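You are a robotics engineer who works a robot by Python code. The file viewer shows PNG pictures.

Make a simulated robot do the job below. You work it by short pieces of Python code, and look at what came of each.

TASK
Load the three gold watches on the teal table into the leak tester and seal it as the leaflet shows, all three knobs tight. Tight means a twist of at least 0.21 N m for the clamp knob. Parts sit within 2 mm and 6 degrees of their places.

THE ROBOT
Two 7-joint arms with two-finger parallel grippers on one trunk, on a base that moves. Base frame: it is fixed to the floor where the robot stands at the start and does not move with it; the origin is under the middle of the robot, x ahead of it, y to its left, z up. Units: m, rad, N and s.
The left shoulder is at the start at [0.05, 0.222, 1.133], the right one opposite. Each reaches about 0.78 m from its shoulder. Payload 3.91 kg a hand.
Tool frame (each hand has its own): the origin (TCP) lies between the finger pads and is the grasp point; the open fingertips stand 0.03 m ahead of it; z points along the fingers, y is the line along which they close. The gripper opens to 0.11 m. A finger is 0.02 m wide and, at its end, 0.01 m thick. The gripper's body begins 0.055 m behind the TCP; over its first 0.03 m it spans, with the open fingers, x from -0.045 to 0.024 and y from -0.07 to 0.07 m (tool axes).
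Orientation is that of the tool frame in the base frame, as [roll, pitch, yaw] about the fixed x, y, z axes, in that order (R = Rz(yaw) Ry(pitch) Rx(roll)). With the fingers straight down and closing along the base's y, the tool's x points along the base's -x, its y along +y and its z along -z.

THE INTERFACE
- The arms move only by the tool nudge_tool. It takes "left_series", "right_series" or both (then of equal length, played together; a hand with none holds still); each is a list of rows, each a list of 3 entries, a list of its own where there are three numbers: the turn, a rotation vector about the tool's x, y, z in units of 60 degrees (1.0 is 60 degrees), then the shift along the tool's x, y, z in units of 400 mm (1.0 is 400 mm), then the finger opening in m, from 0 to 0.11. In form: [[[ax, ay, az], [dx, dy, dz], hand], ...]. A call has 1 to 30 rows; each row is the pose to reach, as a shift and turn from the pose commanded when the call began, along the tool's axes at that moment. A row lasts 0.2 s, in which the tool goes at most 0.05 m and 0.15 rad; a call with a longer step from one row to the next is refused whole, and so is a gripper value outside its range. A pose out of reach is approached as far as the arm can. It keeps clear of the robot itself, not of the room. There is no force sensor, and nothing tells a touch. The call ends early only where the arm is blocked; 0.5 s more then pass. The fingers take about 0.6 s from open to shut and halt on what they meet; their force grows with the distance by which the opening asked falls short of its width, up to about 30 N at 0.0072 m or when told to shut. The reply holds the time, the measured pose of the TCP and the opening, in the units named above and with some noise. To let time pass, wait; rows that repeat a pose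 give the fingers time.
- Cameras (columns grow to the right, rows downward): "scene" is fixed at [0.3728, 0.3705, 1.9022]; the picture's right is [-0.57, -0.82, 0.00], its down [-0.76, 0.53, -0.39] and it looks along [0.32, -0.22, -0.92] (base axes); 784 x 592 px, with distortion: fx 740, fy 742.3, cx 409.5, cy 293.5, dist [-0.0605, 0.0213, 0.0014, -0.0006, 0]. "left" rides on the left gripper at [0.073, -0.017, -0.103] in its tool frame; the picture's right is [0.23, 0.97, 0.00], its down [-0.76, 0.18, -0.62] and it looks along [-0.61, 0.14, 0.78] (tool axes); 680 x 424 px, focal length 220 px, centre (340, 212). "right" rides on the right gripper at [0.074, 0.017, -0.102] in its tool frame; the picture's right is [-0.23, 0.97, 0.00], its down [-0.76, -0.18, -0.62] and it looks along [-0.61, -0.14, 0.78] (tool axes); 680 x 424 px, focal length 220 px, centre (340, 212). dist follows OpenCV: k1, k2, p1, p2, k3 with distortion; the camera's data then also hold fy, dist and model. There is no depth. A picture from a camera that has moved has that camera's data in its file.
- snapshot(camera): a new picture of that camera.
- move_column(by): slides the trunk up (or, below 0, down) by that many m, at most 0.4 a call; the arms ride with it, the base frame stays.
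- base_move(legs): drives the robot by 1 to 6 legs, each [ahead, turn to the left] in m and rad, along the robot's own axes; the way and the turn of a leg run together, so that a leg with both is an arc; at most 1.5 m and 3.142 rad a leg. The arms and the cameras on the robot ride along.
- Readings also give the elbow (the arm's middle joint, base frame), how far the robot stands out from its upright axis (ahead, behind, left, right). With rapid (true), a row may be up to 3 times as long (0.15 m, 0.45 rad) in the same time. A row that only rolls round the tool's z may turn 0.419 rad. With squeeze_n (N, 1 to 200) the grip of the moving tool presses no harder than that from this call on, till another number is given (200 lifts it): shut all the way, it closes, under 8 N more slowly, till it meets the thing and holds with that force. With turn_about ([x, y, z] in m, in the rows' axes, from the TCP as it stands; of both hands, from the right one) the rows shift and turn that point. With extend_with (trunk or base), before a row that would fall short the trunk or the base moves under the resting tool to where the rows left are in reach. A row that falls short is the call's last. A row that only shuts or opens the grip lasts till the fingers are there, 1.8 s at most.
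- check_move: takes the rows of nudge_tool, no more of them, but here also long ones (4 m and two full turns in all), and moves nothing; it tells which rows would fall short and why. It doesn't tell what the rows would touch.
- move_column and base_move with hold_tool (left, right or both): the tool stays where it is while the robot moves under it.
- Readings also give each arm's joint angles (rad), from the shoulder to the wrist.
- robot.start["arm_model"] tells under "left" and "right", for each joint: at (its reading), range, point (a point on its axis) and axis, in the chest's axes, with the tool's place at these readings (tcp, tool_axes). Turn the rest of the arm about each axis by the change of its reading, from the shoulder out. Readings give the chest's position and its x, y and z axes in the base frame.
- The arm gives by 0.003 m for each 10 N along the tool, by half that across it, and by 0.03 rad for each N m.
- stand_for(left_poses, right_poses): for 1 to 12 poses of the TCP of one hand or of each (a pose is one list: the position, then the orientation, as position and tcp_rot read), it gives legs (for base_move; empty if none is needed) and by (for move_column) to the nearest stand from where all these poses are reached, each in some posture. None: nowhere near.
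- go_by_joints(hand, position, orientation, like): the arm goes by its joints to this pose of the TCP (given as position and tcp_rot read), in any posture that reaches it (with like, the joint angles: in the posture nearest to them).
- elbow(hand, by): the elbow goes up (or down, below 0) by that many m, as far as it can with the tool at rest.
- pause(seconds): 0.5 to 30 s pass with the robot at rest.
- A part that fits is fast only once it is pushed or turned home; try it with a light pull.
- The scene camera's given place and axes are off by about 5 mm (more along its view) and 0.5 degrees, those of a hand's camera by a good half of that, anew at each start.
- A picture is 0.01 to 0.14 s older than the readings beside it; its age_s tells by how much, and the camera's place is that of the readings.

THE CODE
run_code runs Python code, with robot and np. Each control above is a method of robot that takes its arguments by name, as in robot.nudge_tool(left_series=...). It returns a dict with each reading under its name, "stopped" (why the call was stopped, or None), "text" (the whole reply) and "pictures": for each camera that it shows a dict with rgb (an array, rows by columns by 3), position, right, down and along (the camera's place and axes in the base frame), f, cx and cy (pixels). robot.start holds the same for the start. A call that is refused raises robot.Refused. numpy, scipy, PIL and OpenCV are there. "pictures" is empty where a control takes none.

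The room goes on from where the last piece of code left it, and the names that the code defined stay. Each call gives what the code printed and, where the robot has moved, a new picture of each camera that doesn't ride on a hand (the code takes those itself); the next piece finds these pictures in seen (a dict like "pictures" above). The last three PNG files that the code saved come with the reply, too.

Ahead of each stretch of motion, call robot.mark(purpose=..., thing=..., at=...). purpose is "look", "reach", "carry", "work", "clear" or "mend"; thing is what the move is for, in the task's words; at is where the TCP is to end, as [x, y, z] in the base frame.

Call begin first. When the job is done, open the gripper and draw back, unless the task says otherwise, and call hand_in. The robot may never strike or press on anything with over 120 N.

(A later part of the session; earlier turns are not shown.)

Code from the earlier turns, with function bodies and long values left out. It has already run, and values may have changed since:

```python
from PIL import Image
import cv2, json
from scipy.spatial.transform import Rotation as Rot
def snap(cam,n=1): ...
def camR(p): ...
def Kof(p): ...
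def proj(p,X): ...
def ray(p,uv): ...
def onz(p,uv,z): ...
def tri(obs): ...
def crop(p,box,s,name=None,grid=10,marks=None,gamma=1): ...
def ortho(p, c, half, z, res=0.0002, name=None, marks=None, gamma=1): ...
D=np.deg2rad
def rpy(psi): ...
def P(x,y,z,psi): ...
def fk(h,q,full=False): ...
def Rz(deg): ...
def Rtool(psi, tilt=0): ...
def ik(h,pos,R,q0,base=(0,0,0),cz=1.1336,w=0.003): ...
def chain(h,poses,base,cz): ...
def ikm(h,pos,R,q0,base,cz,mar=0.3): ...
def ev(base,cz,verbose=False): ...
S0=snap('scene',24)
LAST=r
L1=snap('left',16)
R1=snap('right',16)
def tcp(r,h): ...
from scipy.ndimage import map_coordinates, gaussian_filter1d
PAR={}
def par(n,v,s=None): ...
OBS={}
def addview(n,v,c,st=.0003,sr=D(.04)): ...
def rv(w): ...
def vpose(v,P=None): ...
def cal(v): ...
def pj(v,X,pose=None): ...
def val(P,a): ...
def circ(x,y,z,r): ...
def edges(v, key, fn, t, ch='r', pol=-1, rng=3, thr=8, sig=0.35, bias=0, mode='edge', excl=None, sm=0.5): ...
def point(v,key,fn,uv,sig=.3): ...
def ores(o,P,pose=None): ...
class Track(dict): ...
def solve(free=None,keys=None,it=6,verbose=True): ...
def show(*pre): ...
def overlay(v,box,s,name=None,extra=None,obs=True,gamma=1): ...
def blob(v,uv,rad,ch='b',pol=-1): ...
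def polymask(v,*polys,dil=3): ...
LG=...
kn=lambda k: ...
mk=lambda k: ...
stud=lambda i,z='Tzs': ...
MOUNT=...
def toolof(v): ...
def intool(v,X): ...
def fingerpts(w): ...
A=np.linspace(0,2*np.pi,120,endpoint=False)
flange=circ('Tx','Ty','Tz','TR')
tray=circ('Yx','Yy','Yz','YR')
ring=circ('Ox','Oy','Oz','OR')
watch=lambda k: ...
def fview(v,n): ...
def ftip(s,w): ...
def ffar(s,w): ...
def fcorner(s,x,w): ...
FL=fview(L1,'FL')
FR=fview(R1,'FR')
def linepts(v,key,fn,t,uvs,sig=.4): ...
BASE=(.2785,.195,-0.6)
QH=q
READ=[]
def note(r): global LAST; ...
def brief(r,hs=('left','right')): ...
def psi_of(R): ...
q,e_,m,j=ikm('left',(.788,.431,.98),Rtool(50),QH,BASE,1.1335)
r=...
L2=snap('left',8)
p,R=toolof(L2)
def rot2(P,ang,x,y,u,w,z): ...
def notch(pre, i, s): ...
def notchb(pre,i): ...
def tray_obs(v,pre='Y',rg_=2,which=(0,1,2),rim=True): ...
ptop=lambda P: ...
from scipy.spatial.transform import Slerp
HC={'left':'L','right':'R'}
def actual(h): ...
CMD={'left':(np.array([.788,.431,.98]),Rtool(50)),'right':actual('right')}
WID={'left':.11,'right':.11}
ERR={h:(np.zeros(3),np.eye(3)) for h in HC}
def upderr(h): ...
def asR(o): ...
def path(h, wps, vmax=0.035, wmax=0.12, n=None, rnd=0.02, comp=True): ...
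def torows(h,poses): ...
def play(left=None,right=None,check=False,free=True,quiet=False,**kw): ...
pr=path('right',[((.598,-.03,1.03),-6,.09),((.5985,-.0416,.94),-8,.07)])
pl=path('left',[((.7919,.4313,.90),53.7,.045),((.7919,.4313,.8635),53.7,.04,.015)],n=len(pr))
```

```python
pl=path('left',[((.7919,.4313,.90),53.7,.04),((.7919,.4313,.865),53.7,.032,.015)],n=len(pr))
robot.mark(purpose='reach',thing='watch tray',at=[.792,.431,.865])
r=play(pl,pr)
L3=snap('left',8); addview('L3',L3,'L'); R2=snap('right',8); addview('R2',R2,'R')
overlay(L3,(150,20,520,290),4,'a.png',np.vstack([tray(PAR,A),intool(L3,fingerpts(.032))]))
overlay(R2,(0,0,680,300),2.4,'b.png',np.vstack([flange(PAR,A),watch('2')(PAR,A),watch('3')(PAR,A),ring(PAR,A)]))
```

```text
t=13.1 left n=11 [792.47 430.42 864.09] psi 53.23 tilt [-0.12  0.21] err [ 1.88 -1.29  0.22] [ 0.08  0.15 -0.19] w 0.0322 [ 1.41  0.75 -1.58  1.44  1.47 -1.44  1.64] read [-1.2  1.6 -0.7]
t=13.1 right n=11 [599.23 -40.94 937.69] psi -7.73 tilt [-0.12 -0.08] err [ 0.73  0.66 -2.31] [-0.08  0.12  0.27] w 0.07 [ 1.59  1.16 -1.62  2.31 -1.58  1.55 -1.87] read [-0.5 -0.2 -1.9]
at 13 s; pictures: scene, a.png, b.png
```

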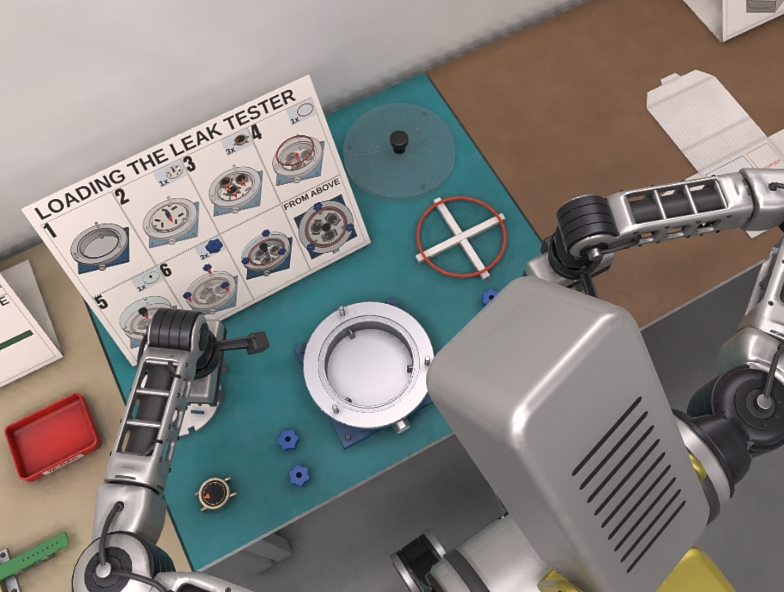

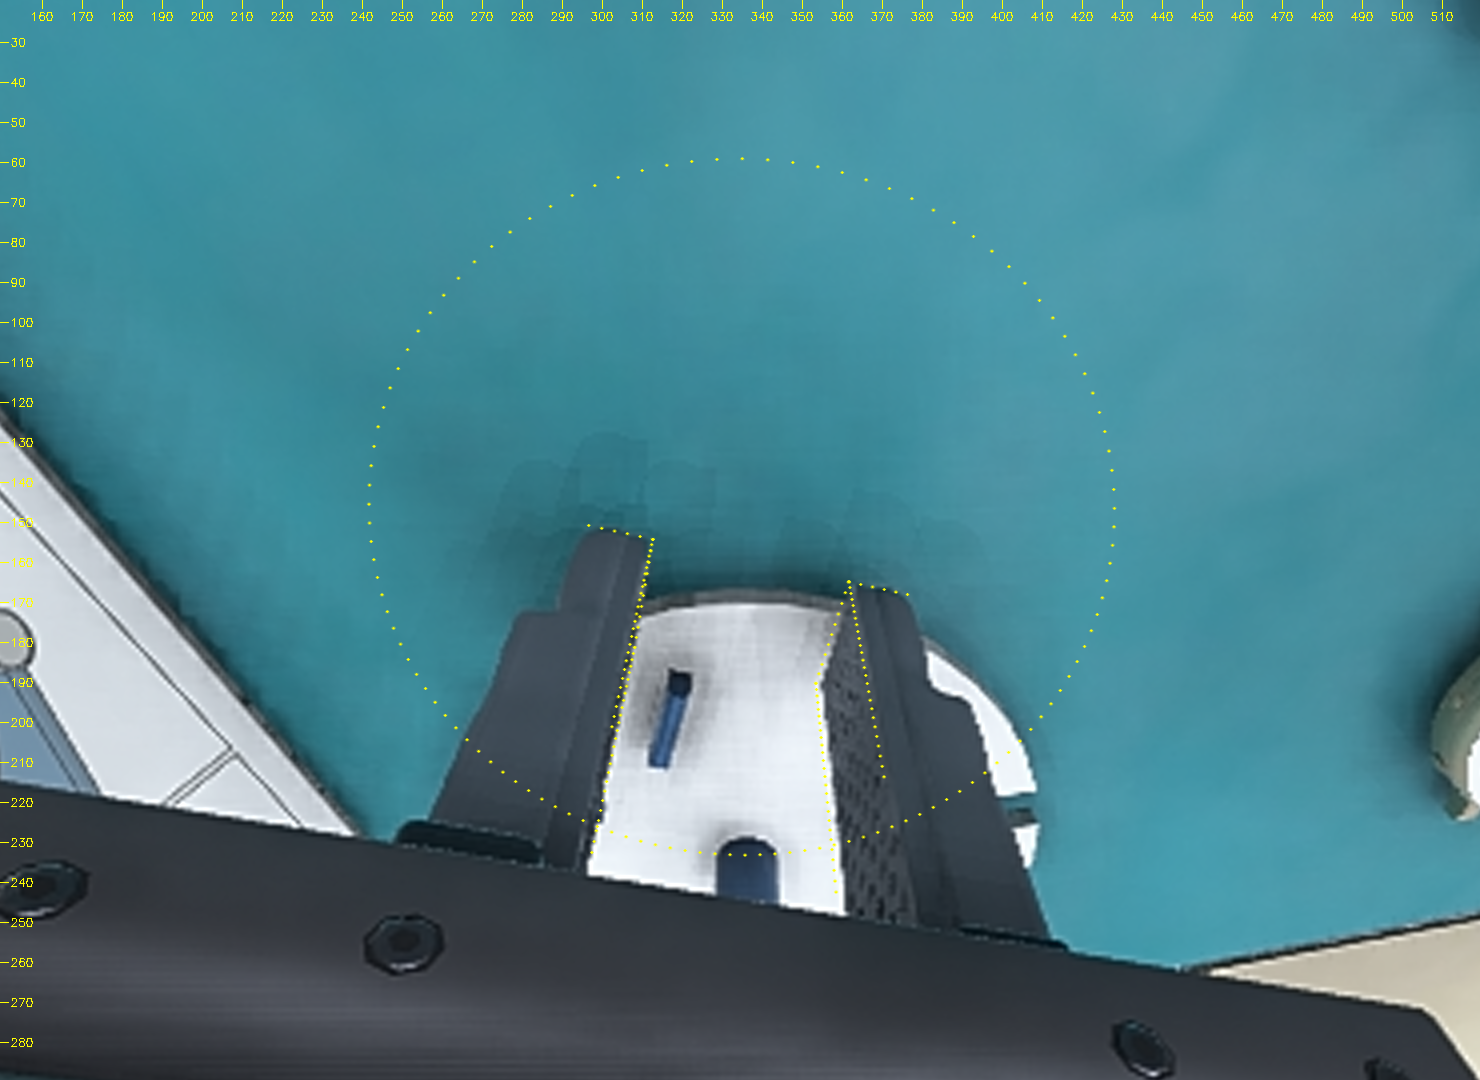

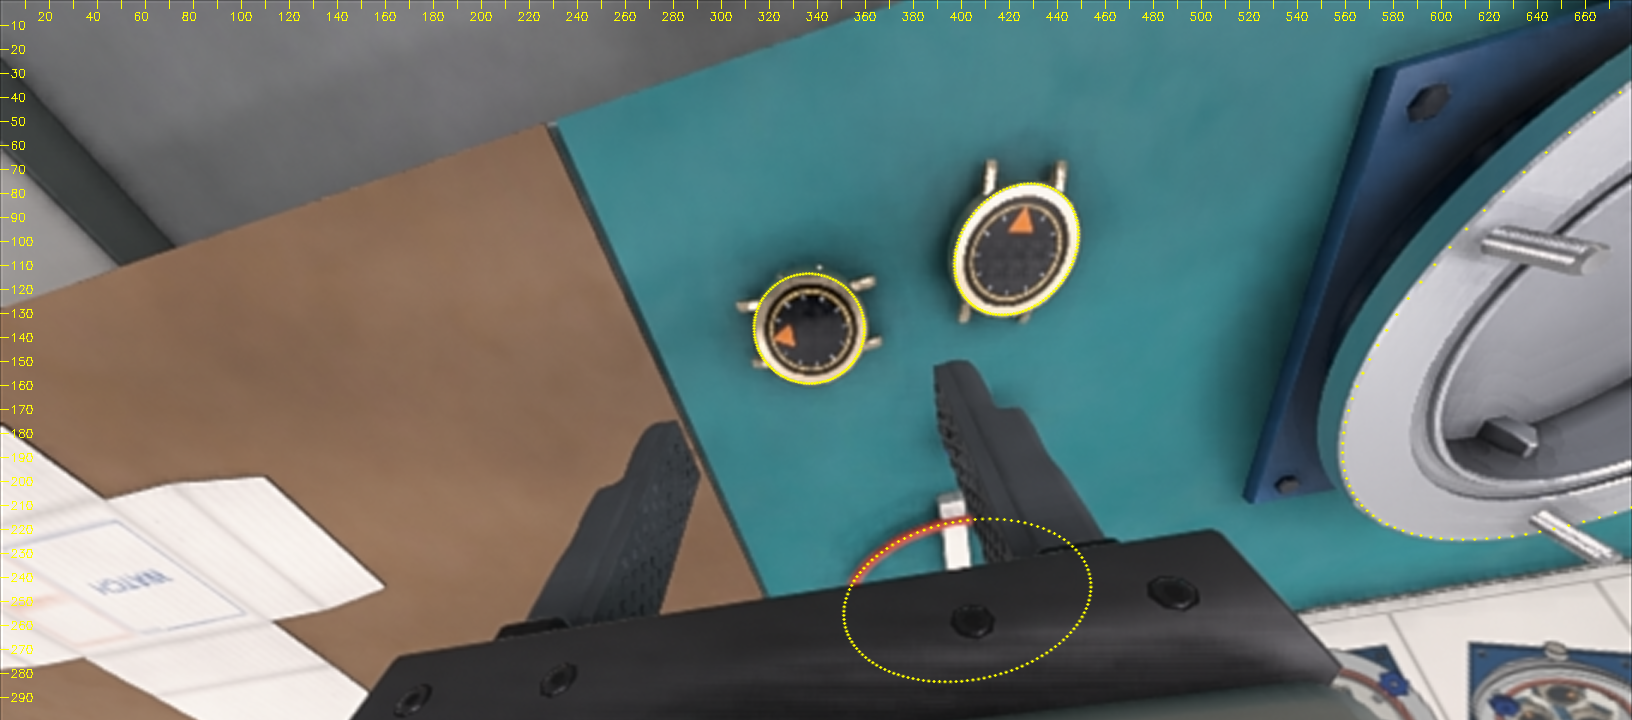

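```python
print(np.round([p for p,R,w in pl],4),[round(w,3) for p,R,w in pl])
S1=snap('scene',8); addview('S1',S1,'S'); L3b=snap('left',4)
print(np.abs(L3b['rgbf']-L3['rgbf']).mean())
a=np.hstack([crop(S0,(110,300,290,470),4),crop(S1,(110,300,290,470),4)]); Image.fromarray(a).save('a.png')
ortho(cal(L3),(.83,.47),.1,.8265,res=.0002,name='b.png')
ortho(cal(S1),(.81,.47),.1,.8265,res=.0002,name='c.png')
```

```text
[[0.7881 0.431  0.9763]
 [0.7885 0.4311 0.9654]
 [0.789  0.4313 0.9475]
 [0.7897 0.4315 0.9279]
 [0.7902 0.4316 0.9105]
 [0.7905 0.4317 0.8966]
 [0.7906 0.4317 0.8862]
 [0.7906 0.4317 0.8778]
 [0.7906 0.4317 0.8701]
 [0.7906 0.4317 0.8654]
 [0.7906 0.4317 0.8639]] [0.107, 0.097, 0.082, 0.065, 0.048, 0.039, 0.037, 0.035, 0.033, 0.032, 0.032]
3.0087545955882353
at 13 s; pictures: a.png, b.png, c.png
```

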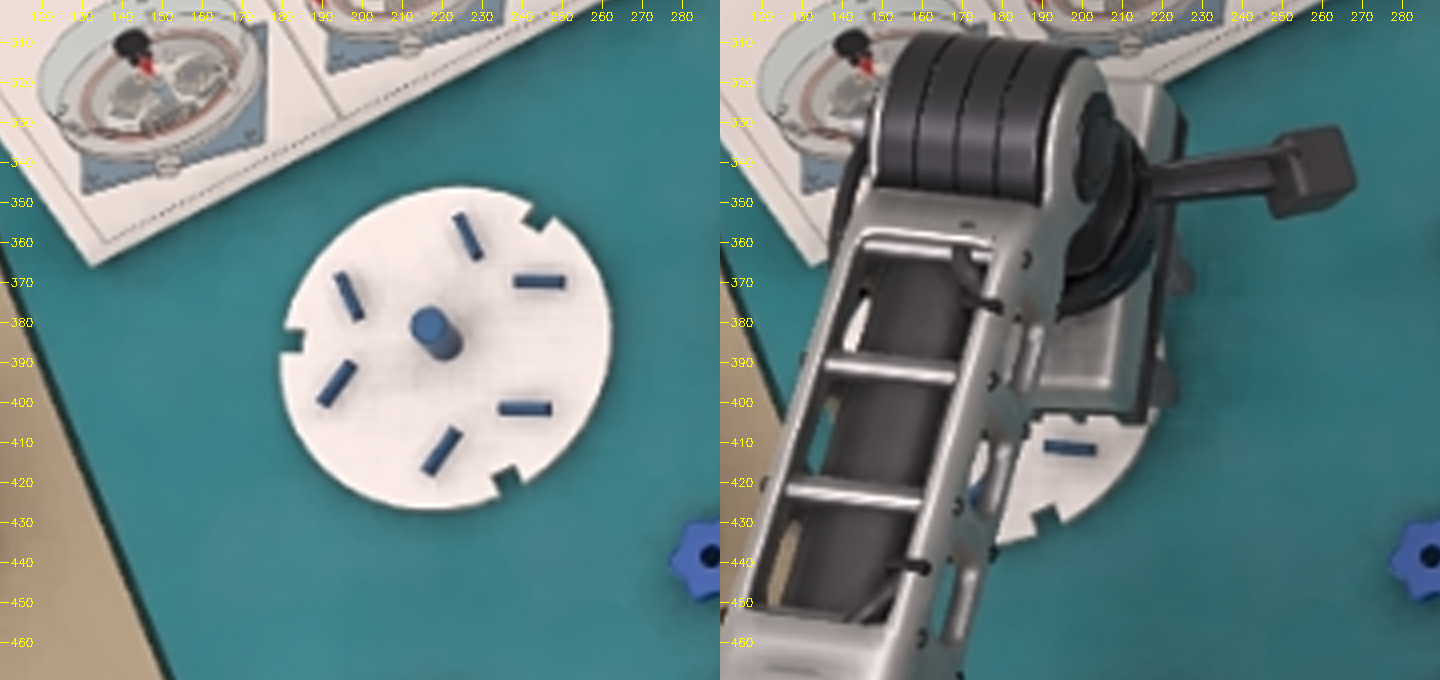

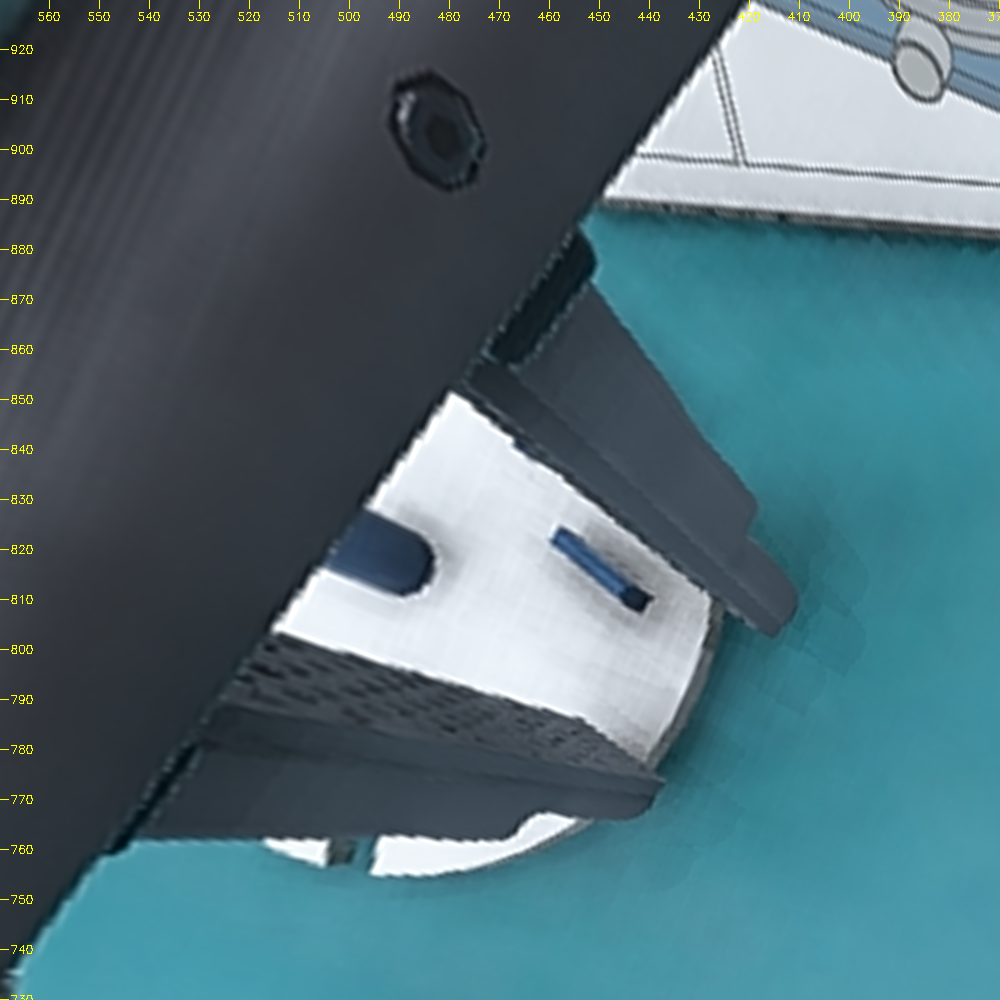

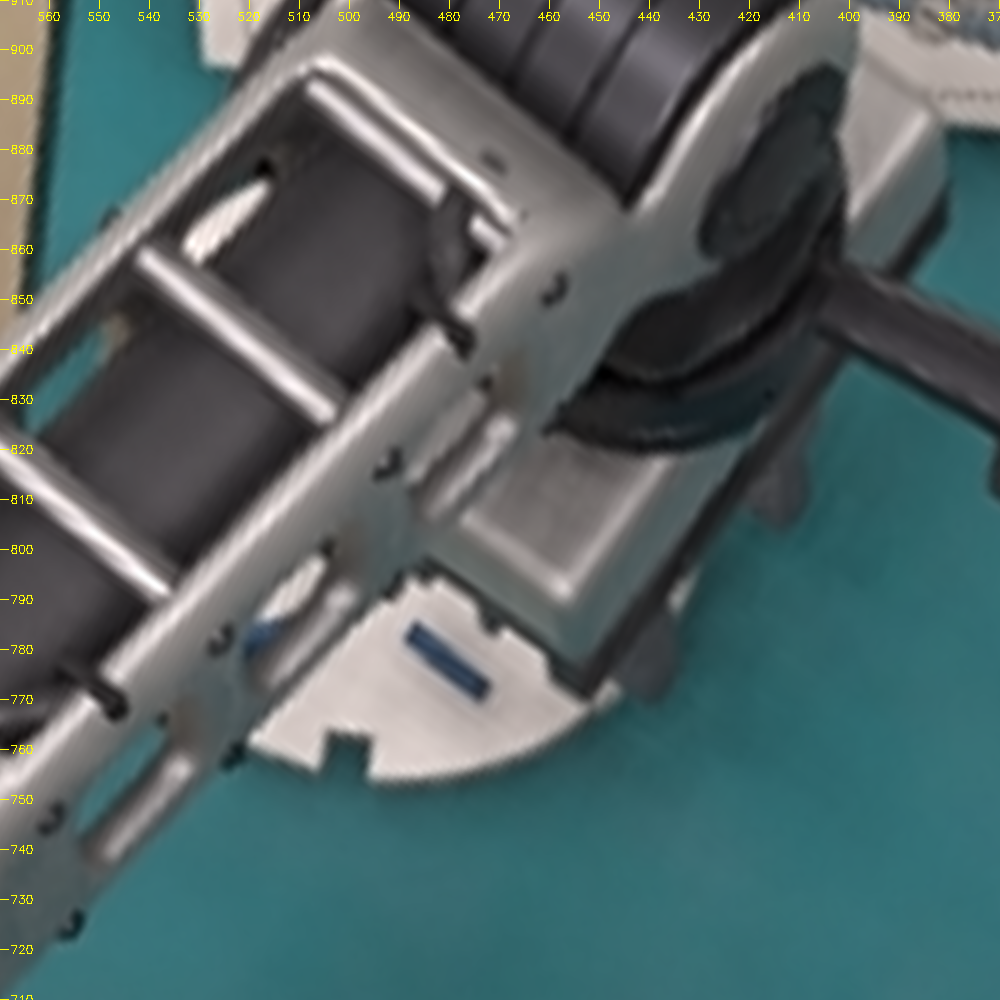

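```python
def gmask(v,w):
    # gripper body and fingers, for an opening w
    body=[(0,424),(0,300),(67,256),(104,213),(139,214),(510,268),(550,335),(680,424)] if v['cam']=='L' else [(0,424),(128,330),(168,272),(505,219),(548,230),(560,282),(680,400),(680,424)]
    polys=[body]
    for s in (-1,1):
        for (z0,z1,t0,t1) in ((.03,.012,.0095,.011),(.012,-.045,.017,.024)):
            X=np.array([(x,s*(w/2+y),z) for x in (-.0103,.0103) for z,th in ((z0,t0),(z1,t1)) for y in (0,th)])
            polys.append(cv2.convexHull(pj(v,intool(v,X)).astype(np.float32)).reshape(-1,2))
    polymask(v,*polys,dil=2)
gmask(L3,.032); gmask(R2,.07)
polymask(S1,[(100,300),(270,300),(270,360),(228,403),(188,404),(176,440),(160,500),(100,500)],dil=0)
par('Zx',.817);par('Zy',.490);par('Zang',D(170.2)); par('Zz',PAR['Yz'],.0003)
for rg_ in (3,1.5):
    tray_obs(L3,'Z',rg_,which=()); tray_obs(S1,'Z',rg_,which=(0,))
    solve(free=lambda n:n[0]=='Z',keys=lambda k:k[1][0]=='Z',verbose=2)
show('Z')
tx,ty,ta=PAR['Zx'],PAR['Zy'],np.rad2deg(PAR['Zang'])
pl=path('left',[((.797,.443,.877),53,.036),((tx-.003,ty-.008,.877),ta-120,.036),((tx,ty,.865),ta-120,.032,.012)],vmax=.025)
robot.mark(purpose='mend',thing='watch tray',at=[tx,ty,.865])
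r=play(pl)
L4=snap('left',8); addview('L4',L4,'L'); gmask(L4,.032)
overlay(L4,(200,30,480,260),5,'a.png',np.vstack([circ('Zx','Zy','Zz','YR')(PAR,A),intool(L4,fingerpts(.032))]))
```

```text
L3/Zrim:0.08 S1/Zrim:0.10 S1/Zn0-1:0.05 S1/Zn01:0.02 S1/Znb0:0.08
L3/Zrim:0.09 S1/Zrim:0.09 S1/Zn0-1:0.01 S1/Zn01:0.05 S1/Znb0:0.06
Zx=816.99(0.16) Zy=490.09(0.16) Zang=169.71°(0.28) Zz=826.42(0.29)
t=15.0 left n=6 [816.17 490.7  865.7 ] psi 49.69 tilt [ 0.17 -0.26] err [ 1.06 -0.68  0.92] [-0.18 -0.02 -0.21] w 0.0322 [ 1.4   0.79 -1.56  1.27  1.49 -1.43  1.36] read [-0.9 -0.2 -1.8]
at 15 s; pictures: scene, a.png
```

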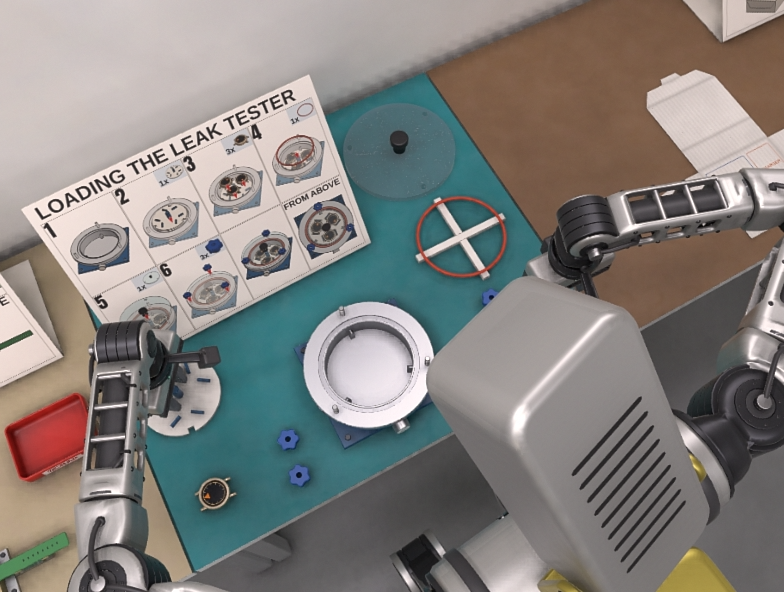

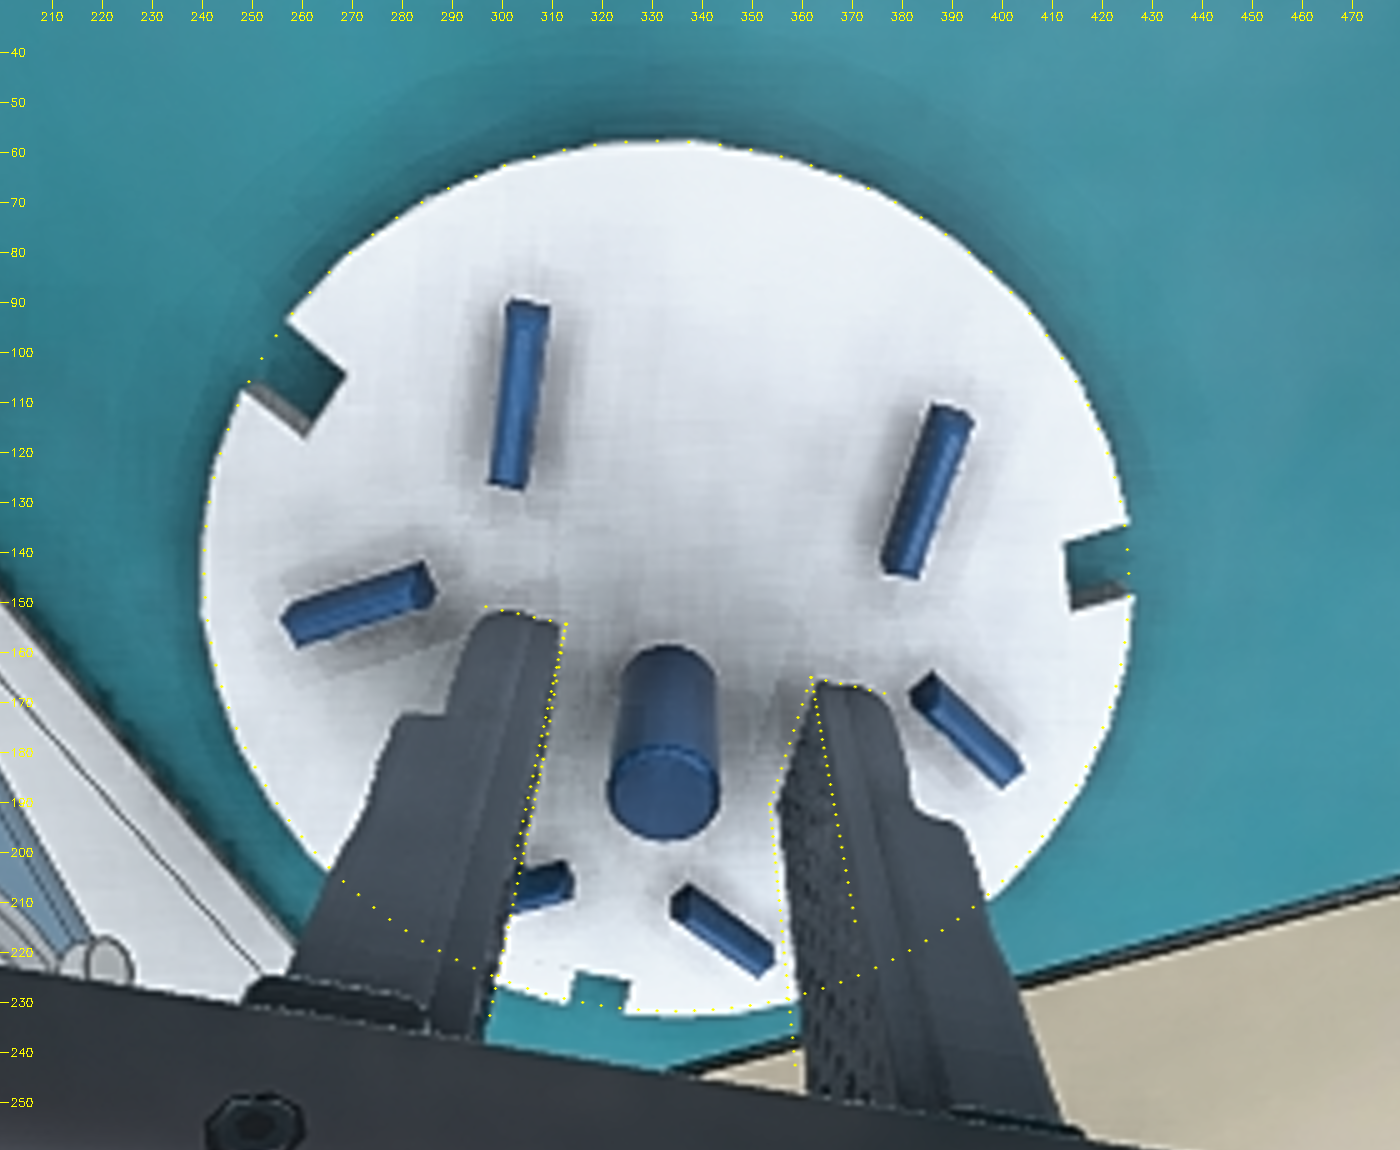

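```python
FL2=fview(L4,'FL2')
def finger_obs(fv,w,rg_=2,ch='lum',thr=12):
    n=0
    for s in (-1,1):
        # sign of the gradient: dark finger, lighter gap
        for key,fn,t in (('ft%d'%s,ftip(s,w),np.linspace(-.75,.75,8)),('ff%d'%s,ffar(s,w),np.linspace(-.008,.027,12))):
            if key[1]=='f' and s*MOUNT[fv['cam']][0][1]>0 and w/2<.025: continue
            uv=pj(fv,fn(PAR,t[:2])); tg=uv[1]-uv[0]; nn=np.array([-tg[1],tg[0]])
            mid=pj(fv,np.array([[0,0,.03]]))[0]-pj(fv,np.array([[0,s*.05,.03]]))[0]
            n+=edges(fv,key,fn,t,ch,np.sign(nn@mid),rg_,thr,sig=.4,bias=0)
    return n
print(finger_obs(FL2,.0322))
FR2=fview(R2,'FR2'); print(finger_obs(FR2,.07,thr=6),finger_obs(FL,.1099,thr=6),finger_obs(FR,.1099,thr=6))
point(L4,'ptop',lambda P:np.array([P['Zx'],P['Zy'],P['Ypz']]),(332.3,188.0),.5)
for rg_ in (2,1.5):
    tray_obs(L4,'Z',rg_); edges(R2,'fl',flange,A,'r',-1,rg_,20,bias=1)
    for k in '23': edges(R2,'w'+k,watch(k),A[::2],'r',-1,rg_,20,bias=1)
    solve(verbose=rg_<2)
show('S','Lt','Lr','Lb','Rt','Rr','Rb','f','k','T','Y','Z','O','w','L4','R2')
overlay(R2,(500,20,680,250),6,'a.png'); overlay(R2,(295,55,465,170),8,'b.png')
ortho(cal(L4),(PAR['Zx'],PAR['Zy']),.066,PAR['Zz'],res=.00011,name='c.png')
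```

```text
28
39 38 40
FL/fc-1-1:0.65 FR/fc-11:0.55 FR/fc-1-1:0.55 R1/ptop:0.80 FL2/ft-1:0.61
St0=-1.73(1.87) Sr0=0.14°(0.11) St1=-2.70(2.22) Sr1=-0.09°(0.09) St2=-4.79(0.75) Sr2=0.08°(0.04) Sbias=0.25(0.06) Lt0=2.59(0.14) Lr0=-0.18°(0.06) Lt1=1.05(0.29) Lr1=0.42°(0.05) Lt2=5.50(0.30) Lr2=-0.04°(0.04) Lbias=0.28(0.06) Rt0=2.01(0.11) Rr0=0.01°(0.06) Rt1=1.21(0.29) Rr1=0.22°(0.04) Rt2=2.32(0.32) Rr2=-0.25°(0.04) Rbias=0.40(0.06) kAx=609.81(0.27) kAy=403.55(0.27) kBx=663.11(0.30) kBy=389.73(0.27) kCx=671.36(0.36) kCy=12.11(0.36) kz=837.36(0.52) Tx=684.60(0.25) Ty=232.23(0.19) Tz=864.55(0.44) TR=96.30(0.11) TRb=65.00(0.00) Tang=-6.28°(0.14) TRs=86.03(0.21) Tzs=890.77(0.63) Yx=792.49(0.27) Yy=431.43(0.25) Yz=825.86(0.47) YR=62.42(0.13) Ox=788.35(0.49) Oy=-16.24(0.48) Oz=830.62(0.75) OR=71.33(0.14) w1x=657.59(0.26) w1y=517.04(0.28) w2x=598.50(0.29) w2y=36.90(0.24) w3x=599.08(0.32) w3y=-41.71(0.30) wz=834.67(0.44) wR=21.37(0.08) fz=29.67(0.36) fhw=9.56(0.10) foff=0.40(0.07) fsl=4.63(2.35) Yang=173.71°(0.09) Ynw=5.11(0.08) Ynr=54.14(0.14) Ypz=852.70(0.55) YpR=6.50(0.00) R2_t0=-0.18(0.25) R2_r0=0.01°(0.04) R2_t1=0.09(0.24) R2_r1=-0.01°(0.04) R2_t2=-0.25(0.25) R2_r2=-0.04°(0.03) Zx=817.35(0.26) Zy=490.63(0.27) Zang=170.22°(0.09) Zz=826.46(0.27) L4_t0=0.09(0.23) L4_r0=0.00°(0.04) L4_t1=-0.15(0.21) L4_r1=0.00°(0.04) L4_t2=0.00(0.26) L4_r2=0.00°(0.04)
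at 15 s; pictures: a.png, b.png, c.png
```

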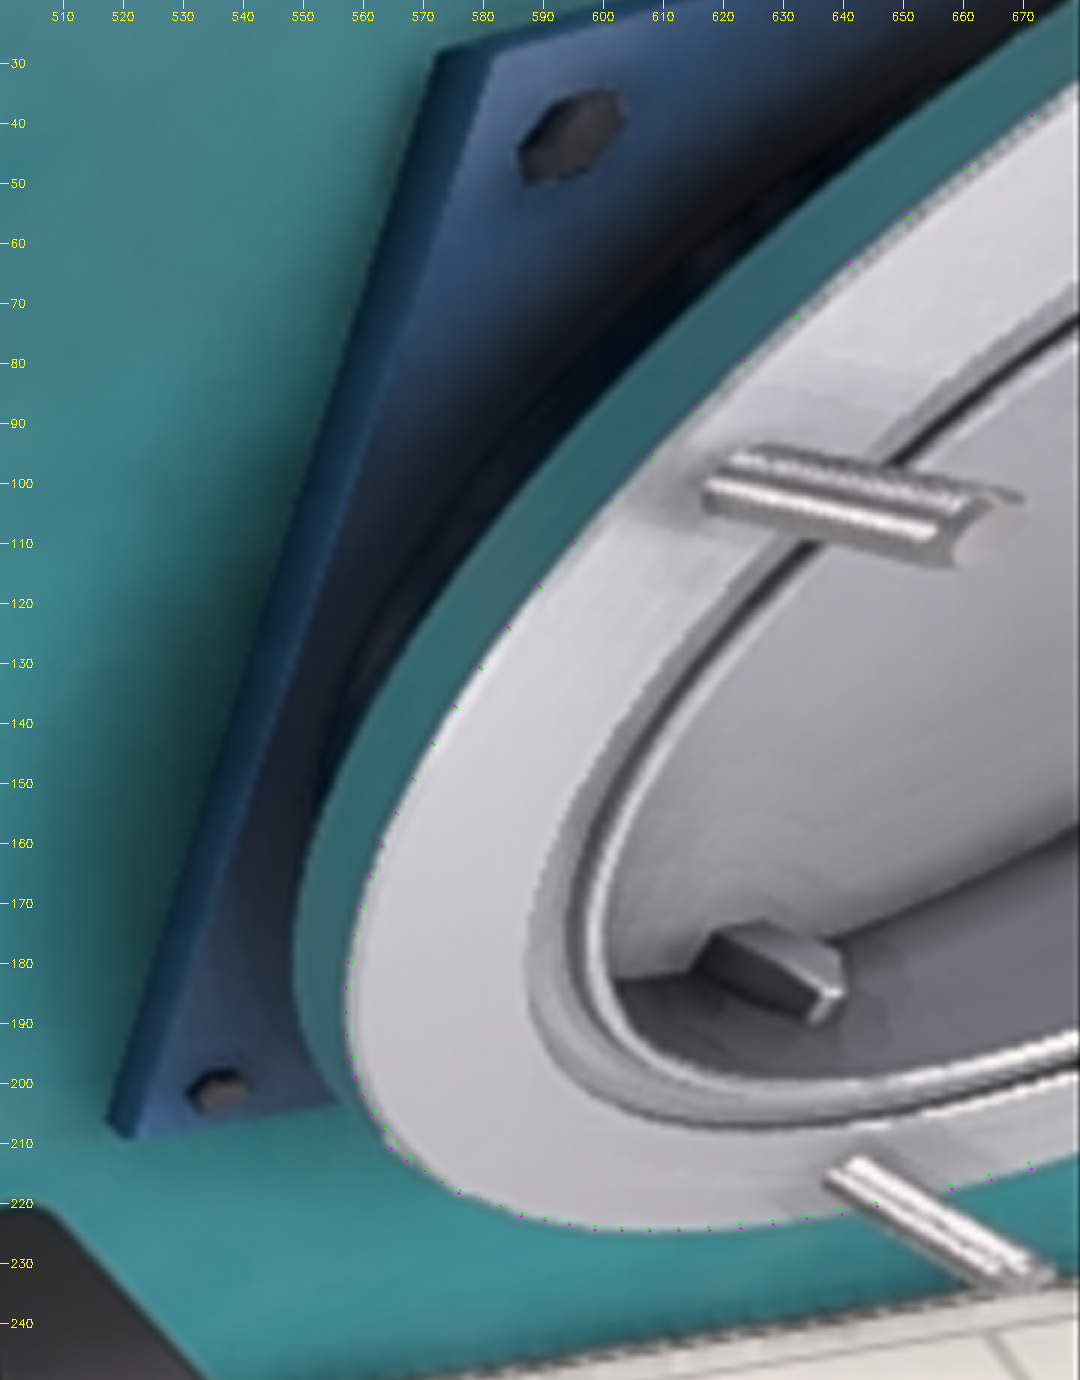

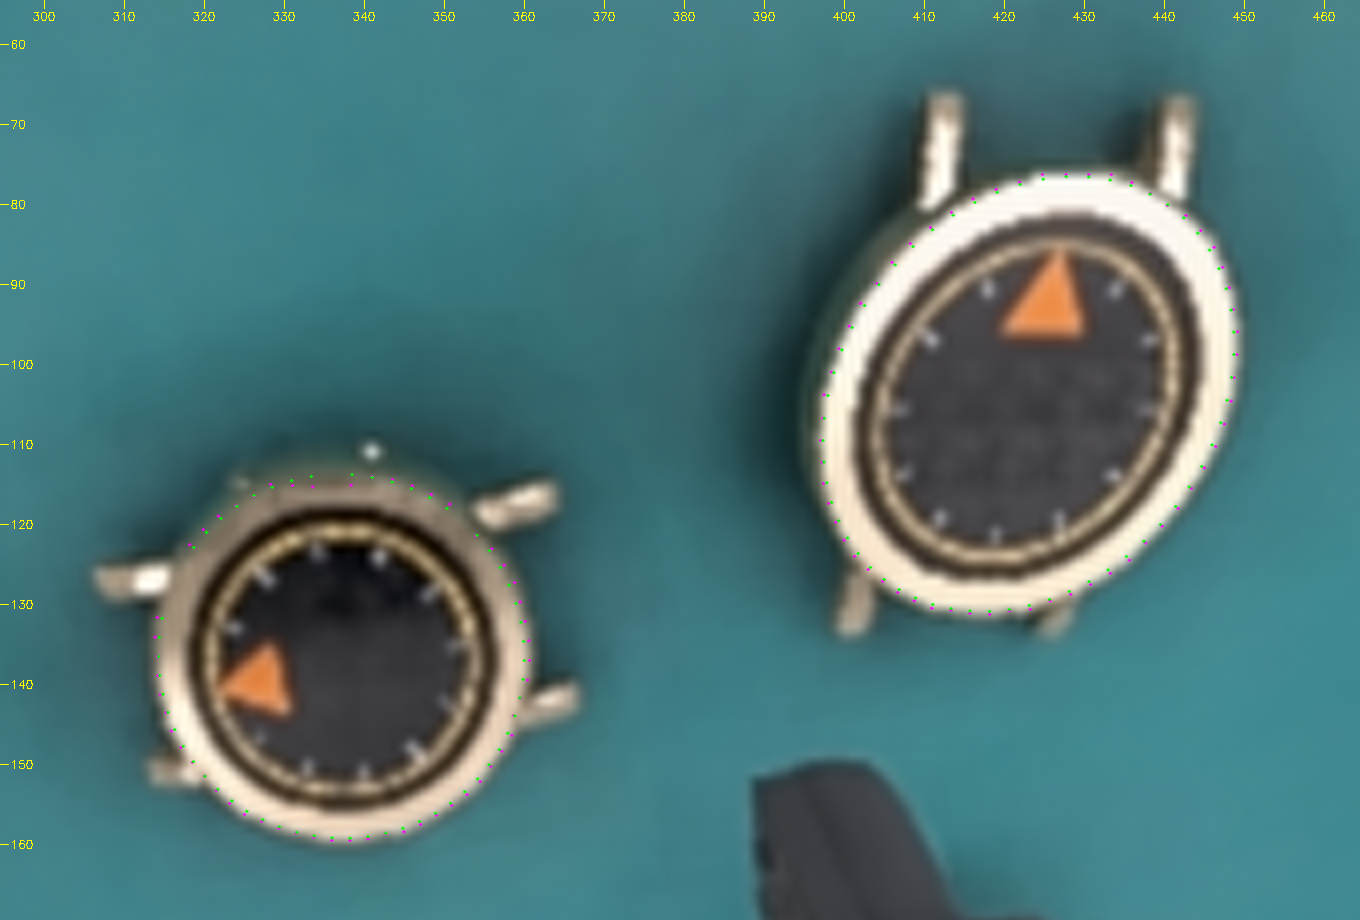

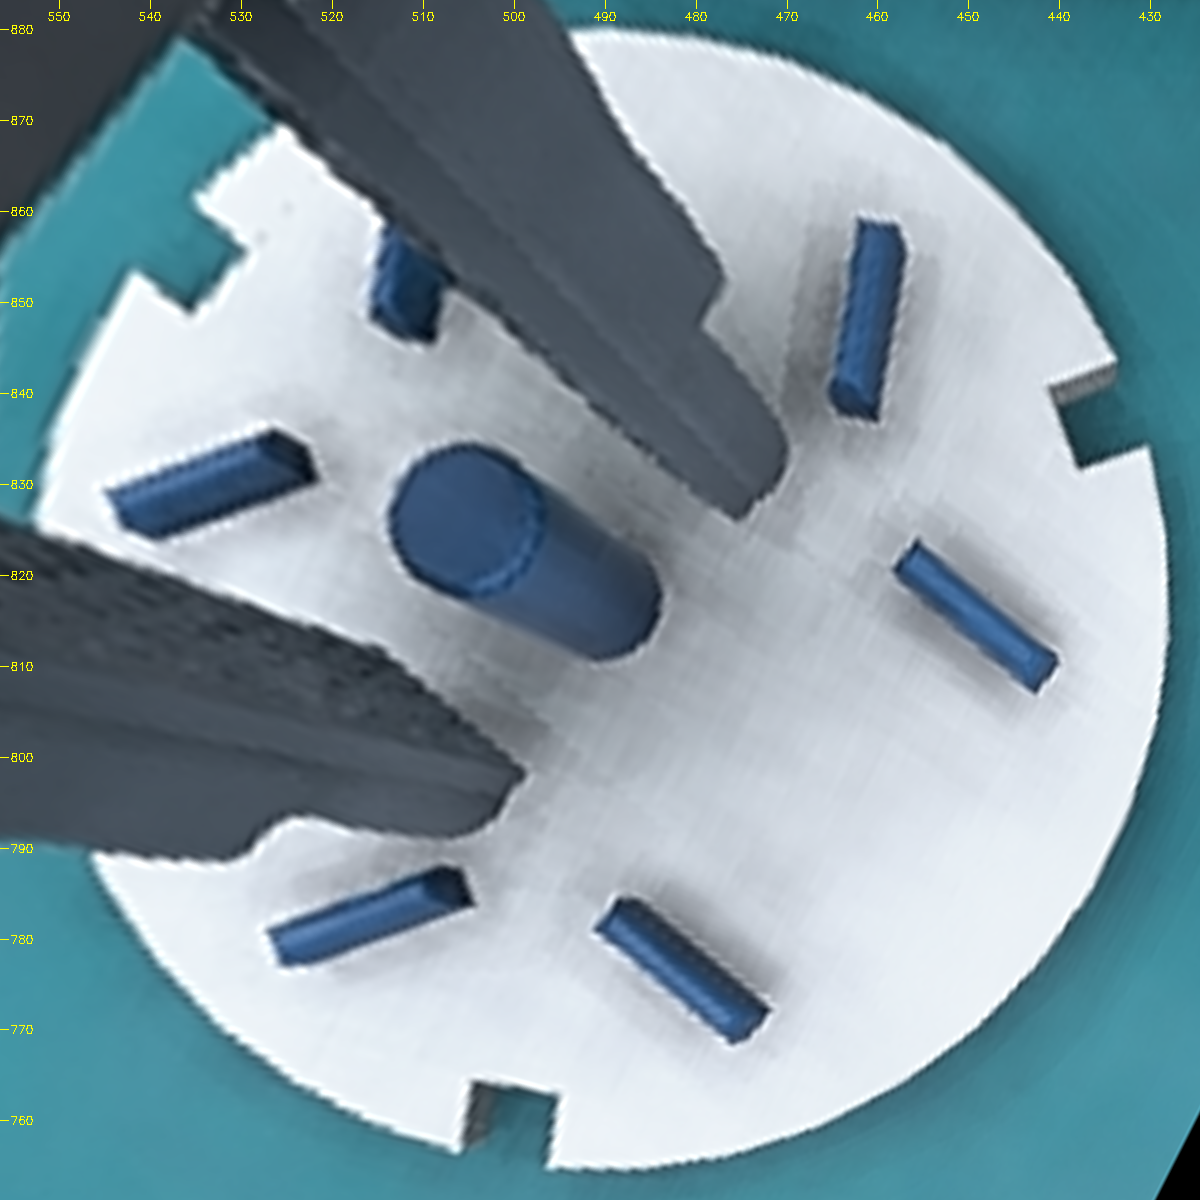

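```python
par('Tzb',.8645);par('Tzf',.833);PAR['TRb']=.0655
bore=circ('Tx','Ty','Tzb','TRb'); floor=circ('Tx','Ty','Tzf','TRb')
def away(v,half=55,n=30,c=None):
    c=c or (PAR['Tx'],PAR['Ty']); a=np.arctan2(c[1]-v['position'][1],c[0]-v['position'][0]); return a+D(np.linspace(-half,half,n))
for rg_ in (3,1.5):
    for v in (S0,L1,R1,R2):
        edges(v,'bore',bore,away(v),'lum',1,rg_,12,bias=-1); edges(v,'floor',floor,away(v),'lum',-1,rg_,5,sig=.6)
    solve(free=lambda n:n in('Tzb','Tzf','TRb'),keys=lambda k:k[1] in('bore','floor'),verbose=2)
show('T')
Tc=np.array([PAR['Tx'],PAR['Ty']])
# key ridge and groove
for nm,obs in (('keytop_far_in',[(cal(R2),(638,184.5)),(cal(S0),(351.8,333)),(cal(R1),(390,151.3))]),):
    X,r_=tri(obs); print(nm,X.round(4),np.hypot(*(X[:2]-Tc)),r_)
a=[]
for v,ang in ((R2,-80),(R2,-30),(L1,-80),(L1,-50),(S0,-30)):
    rr=np.arange(.060,.082,.0005); X=np.c_[Tc[0]+rr*np.cos(D(ang)),Tc[1]+rr*np.sin(D(ang)),np.full(len(rr),PAR['Tz'])]; uv=pj(v,X)
    print(v['name'],ang,map_coordinates(v['rgbf'].mean(2),[uv[:,1],uv[:,0]],order=1).round().astype(int).tolist())
ortho(cal(R2),Tc,.11,PAR['Tz'],res=.00018,name='a.png')
```

```text
S0/bore:0.14 S0/floor:0.29 L1/bore:0.24 L1/floor:0.13 R1/bore:0.22 R1/floor:0.04 R2/bore:0.01 R2/floor:0.57
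S0/bore:0.05 S0/floor:0.30 L1/bore:0.22 L1/floor:0.11 R1/bore:0.21 R1/floor:0.00 R2/bore:0.08 R2/floor:0.49
Tx=684.60(0.25) Ty=232.23(0.19) Tz=864.55(0.44) TR=96.30(0.11) TRb=65.60(0.14) Tang=-6.28°(0.14) TRs=86.03(0.21) Tzs=890.77(0.63) Tzb=864.19(0.24) Tzf=830.51(0.27)
keytop_far_in [0.7419 0.2253 0.8493] 0.05774380581507416 [array([ 0.27, -0.45]), array([ 0.  , -0.01]), array([-0.07,  0.23])]
R2 -80 [138, 138, 138, 137, 134, 127, 123, 126, 138, 176, 194, 196, 176, 146, 115, 91, 88, 93, 108, 134, 147, 153, 156, 158, 160, 162, 165, 175, 196, 199, 199, 198, 198, 198, 198, 198, 198, 198, 198, 198, 198, 197, 197, 198, 198]
R2 -30 [86, 86, 87, 87, 85, 84, 84, 86, 98, 112, 131, 148, 161, 170, 179, 170, 159, 155, 157, 160, 157, 153, 149, 146, 143, 138, 131, 119, 113, 123, 152, 176, 186, 186, 186, 184, 182, 182, 182, 182, 182, 182, 182, 183, 183]
L1 -80 [109, 109, 108, 108, 106, 105, 107, 120, 132, 151, 177, 203, 213, 215, 218, 213, 207, 201, 193, 184, 178, 176, 174, 169, 163, 158, 139, 117, 103, 137, 171, 195, 204, 213, 216, 214, 212, 213, 213, 214, 214, 215, 215, 215, 216]
L1 -50 [112, 111, 109, 107, 106, 107, 109, 114, 154, 192, 221, 241, 243, 233, 219, 205, 194, 188, 182, 176, 169, 162, 155, 144, 131, 115, 110, 111, 122, 147, 177, 200, 214, 218, 212, 208, 207, 205, 204, 204, 204, 204, 205, 205, 205]
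S0 -30 [88, 90, 90, 91, 93, 94, 95, 102, 114, 127, 142, 159, 177, 194, 195, 196, 197, 195, 192, 189, 187, 186, 184, 183, 183, 183, 182, 164, 145, 127, 144, 171, 198, 210, 211, 212, 212, 211, 211, 210, 209, 209, 209, 209, 209]
at 15 s; pictures: a.png
```

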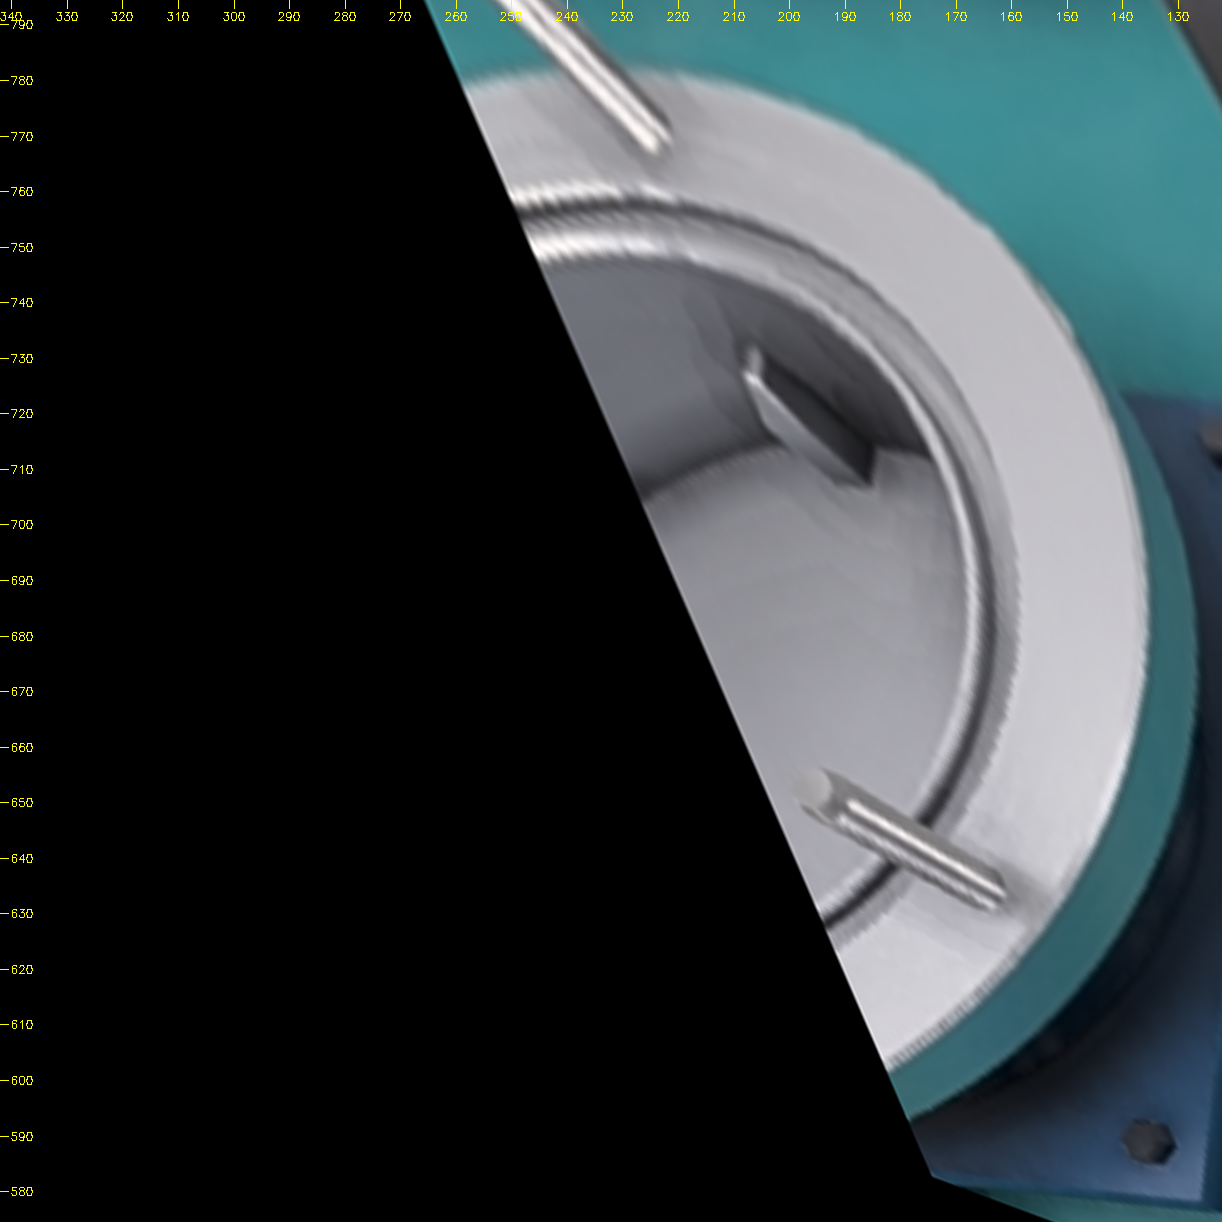

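```python
def grip(h,w,**kw):
    p,R=CMD[h]; return play(**{h:[(p,R,w)]},free=False,**kw)
robot.mark(purpose='reach',thing='watch tray',at=[.817,.4906,.865])
r=grip('left',0)
assert 0.008<r['left_gripper_width']<0.015
p0,Rg=actual('left')
psiT=psi_of(Rg)-(np.rad2deg(PAR['Zang'])-(np.rad2deg(PAR['Tang'])+120))
print(psiT)
pl=path('left',[((p0[0]-.003,p0[1]-.005,.945),psi_of(Rg)-4,0),((Tc[0]+.008,Tc[1]+.015,.955),psiT+3,0),((Tc[0],Tc[1],.922),psiT,0,.02)])
pl=[(p,R,0) for p,R,w in pl]
robot.mark(purpose='carry',thing='watch tray',at=[Tc[0],Tc[1],.874])
r=play(pl)
L5=snap('left',8); addview('L5',L5,'L'); gmask(L5,.012)
overlay(L5,(150,0,520,260),4,'a.png',np.vstack([flange(PAR,A),bore(PAR,A)]))
```

```text
t=15.5 left n=1 [816.12 490.65 865.56] psi 49.68 tilt [ 0.19 -0.22] err [ 1.01 -0.73  0.77] [-0.15 -0.04 -0.21] w 0.0132 [ 1.4   0.79 -1.56  1.27  1.49 -1.43  1.37] read [-0.8 -0.2 -1.8]
-6.824827236053473
t=18.7 left n=14 [682.74 232.21 920.55] psi -6.52 tilt [-0.12  0.06] err [-0.8  -0.71 -0.53] [-0.12  0.1   0.1 ] w 0.0131 [ 1.5   0.41 -1.56  1.79  1.5  -1.57  1.28] read [-0.2 -0.   0.1]
at 19 s; pictures: scene, a.png
```

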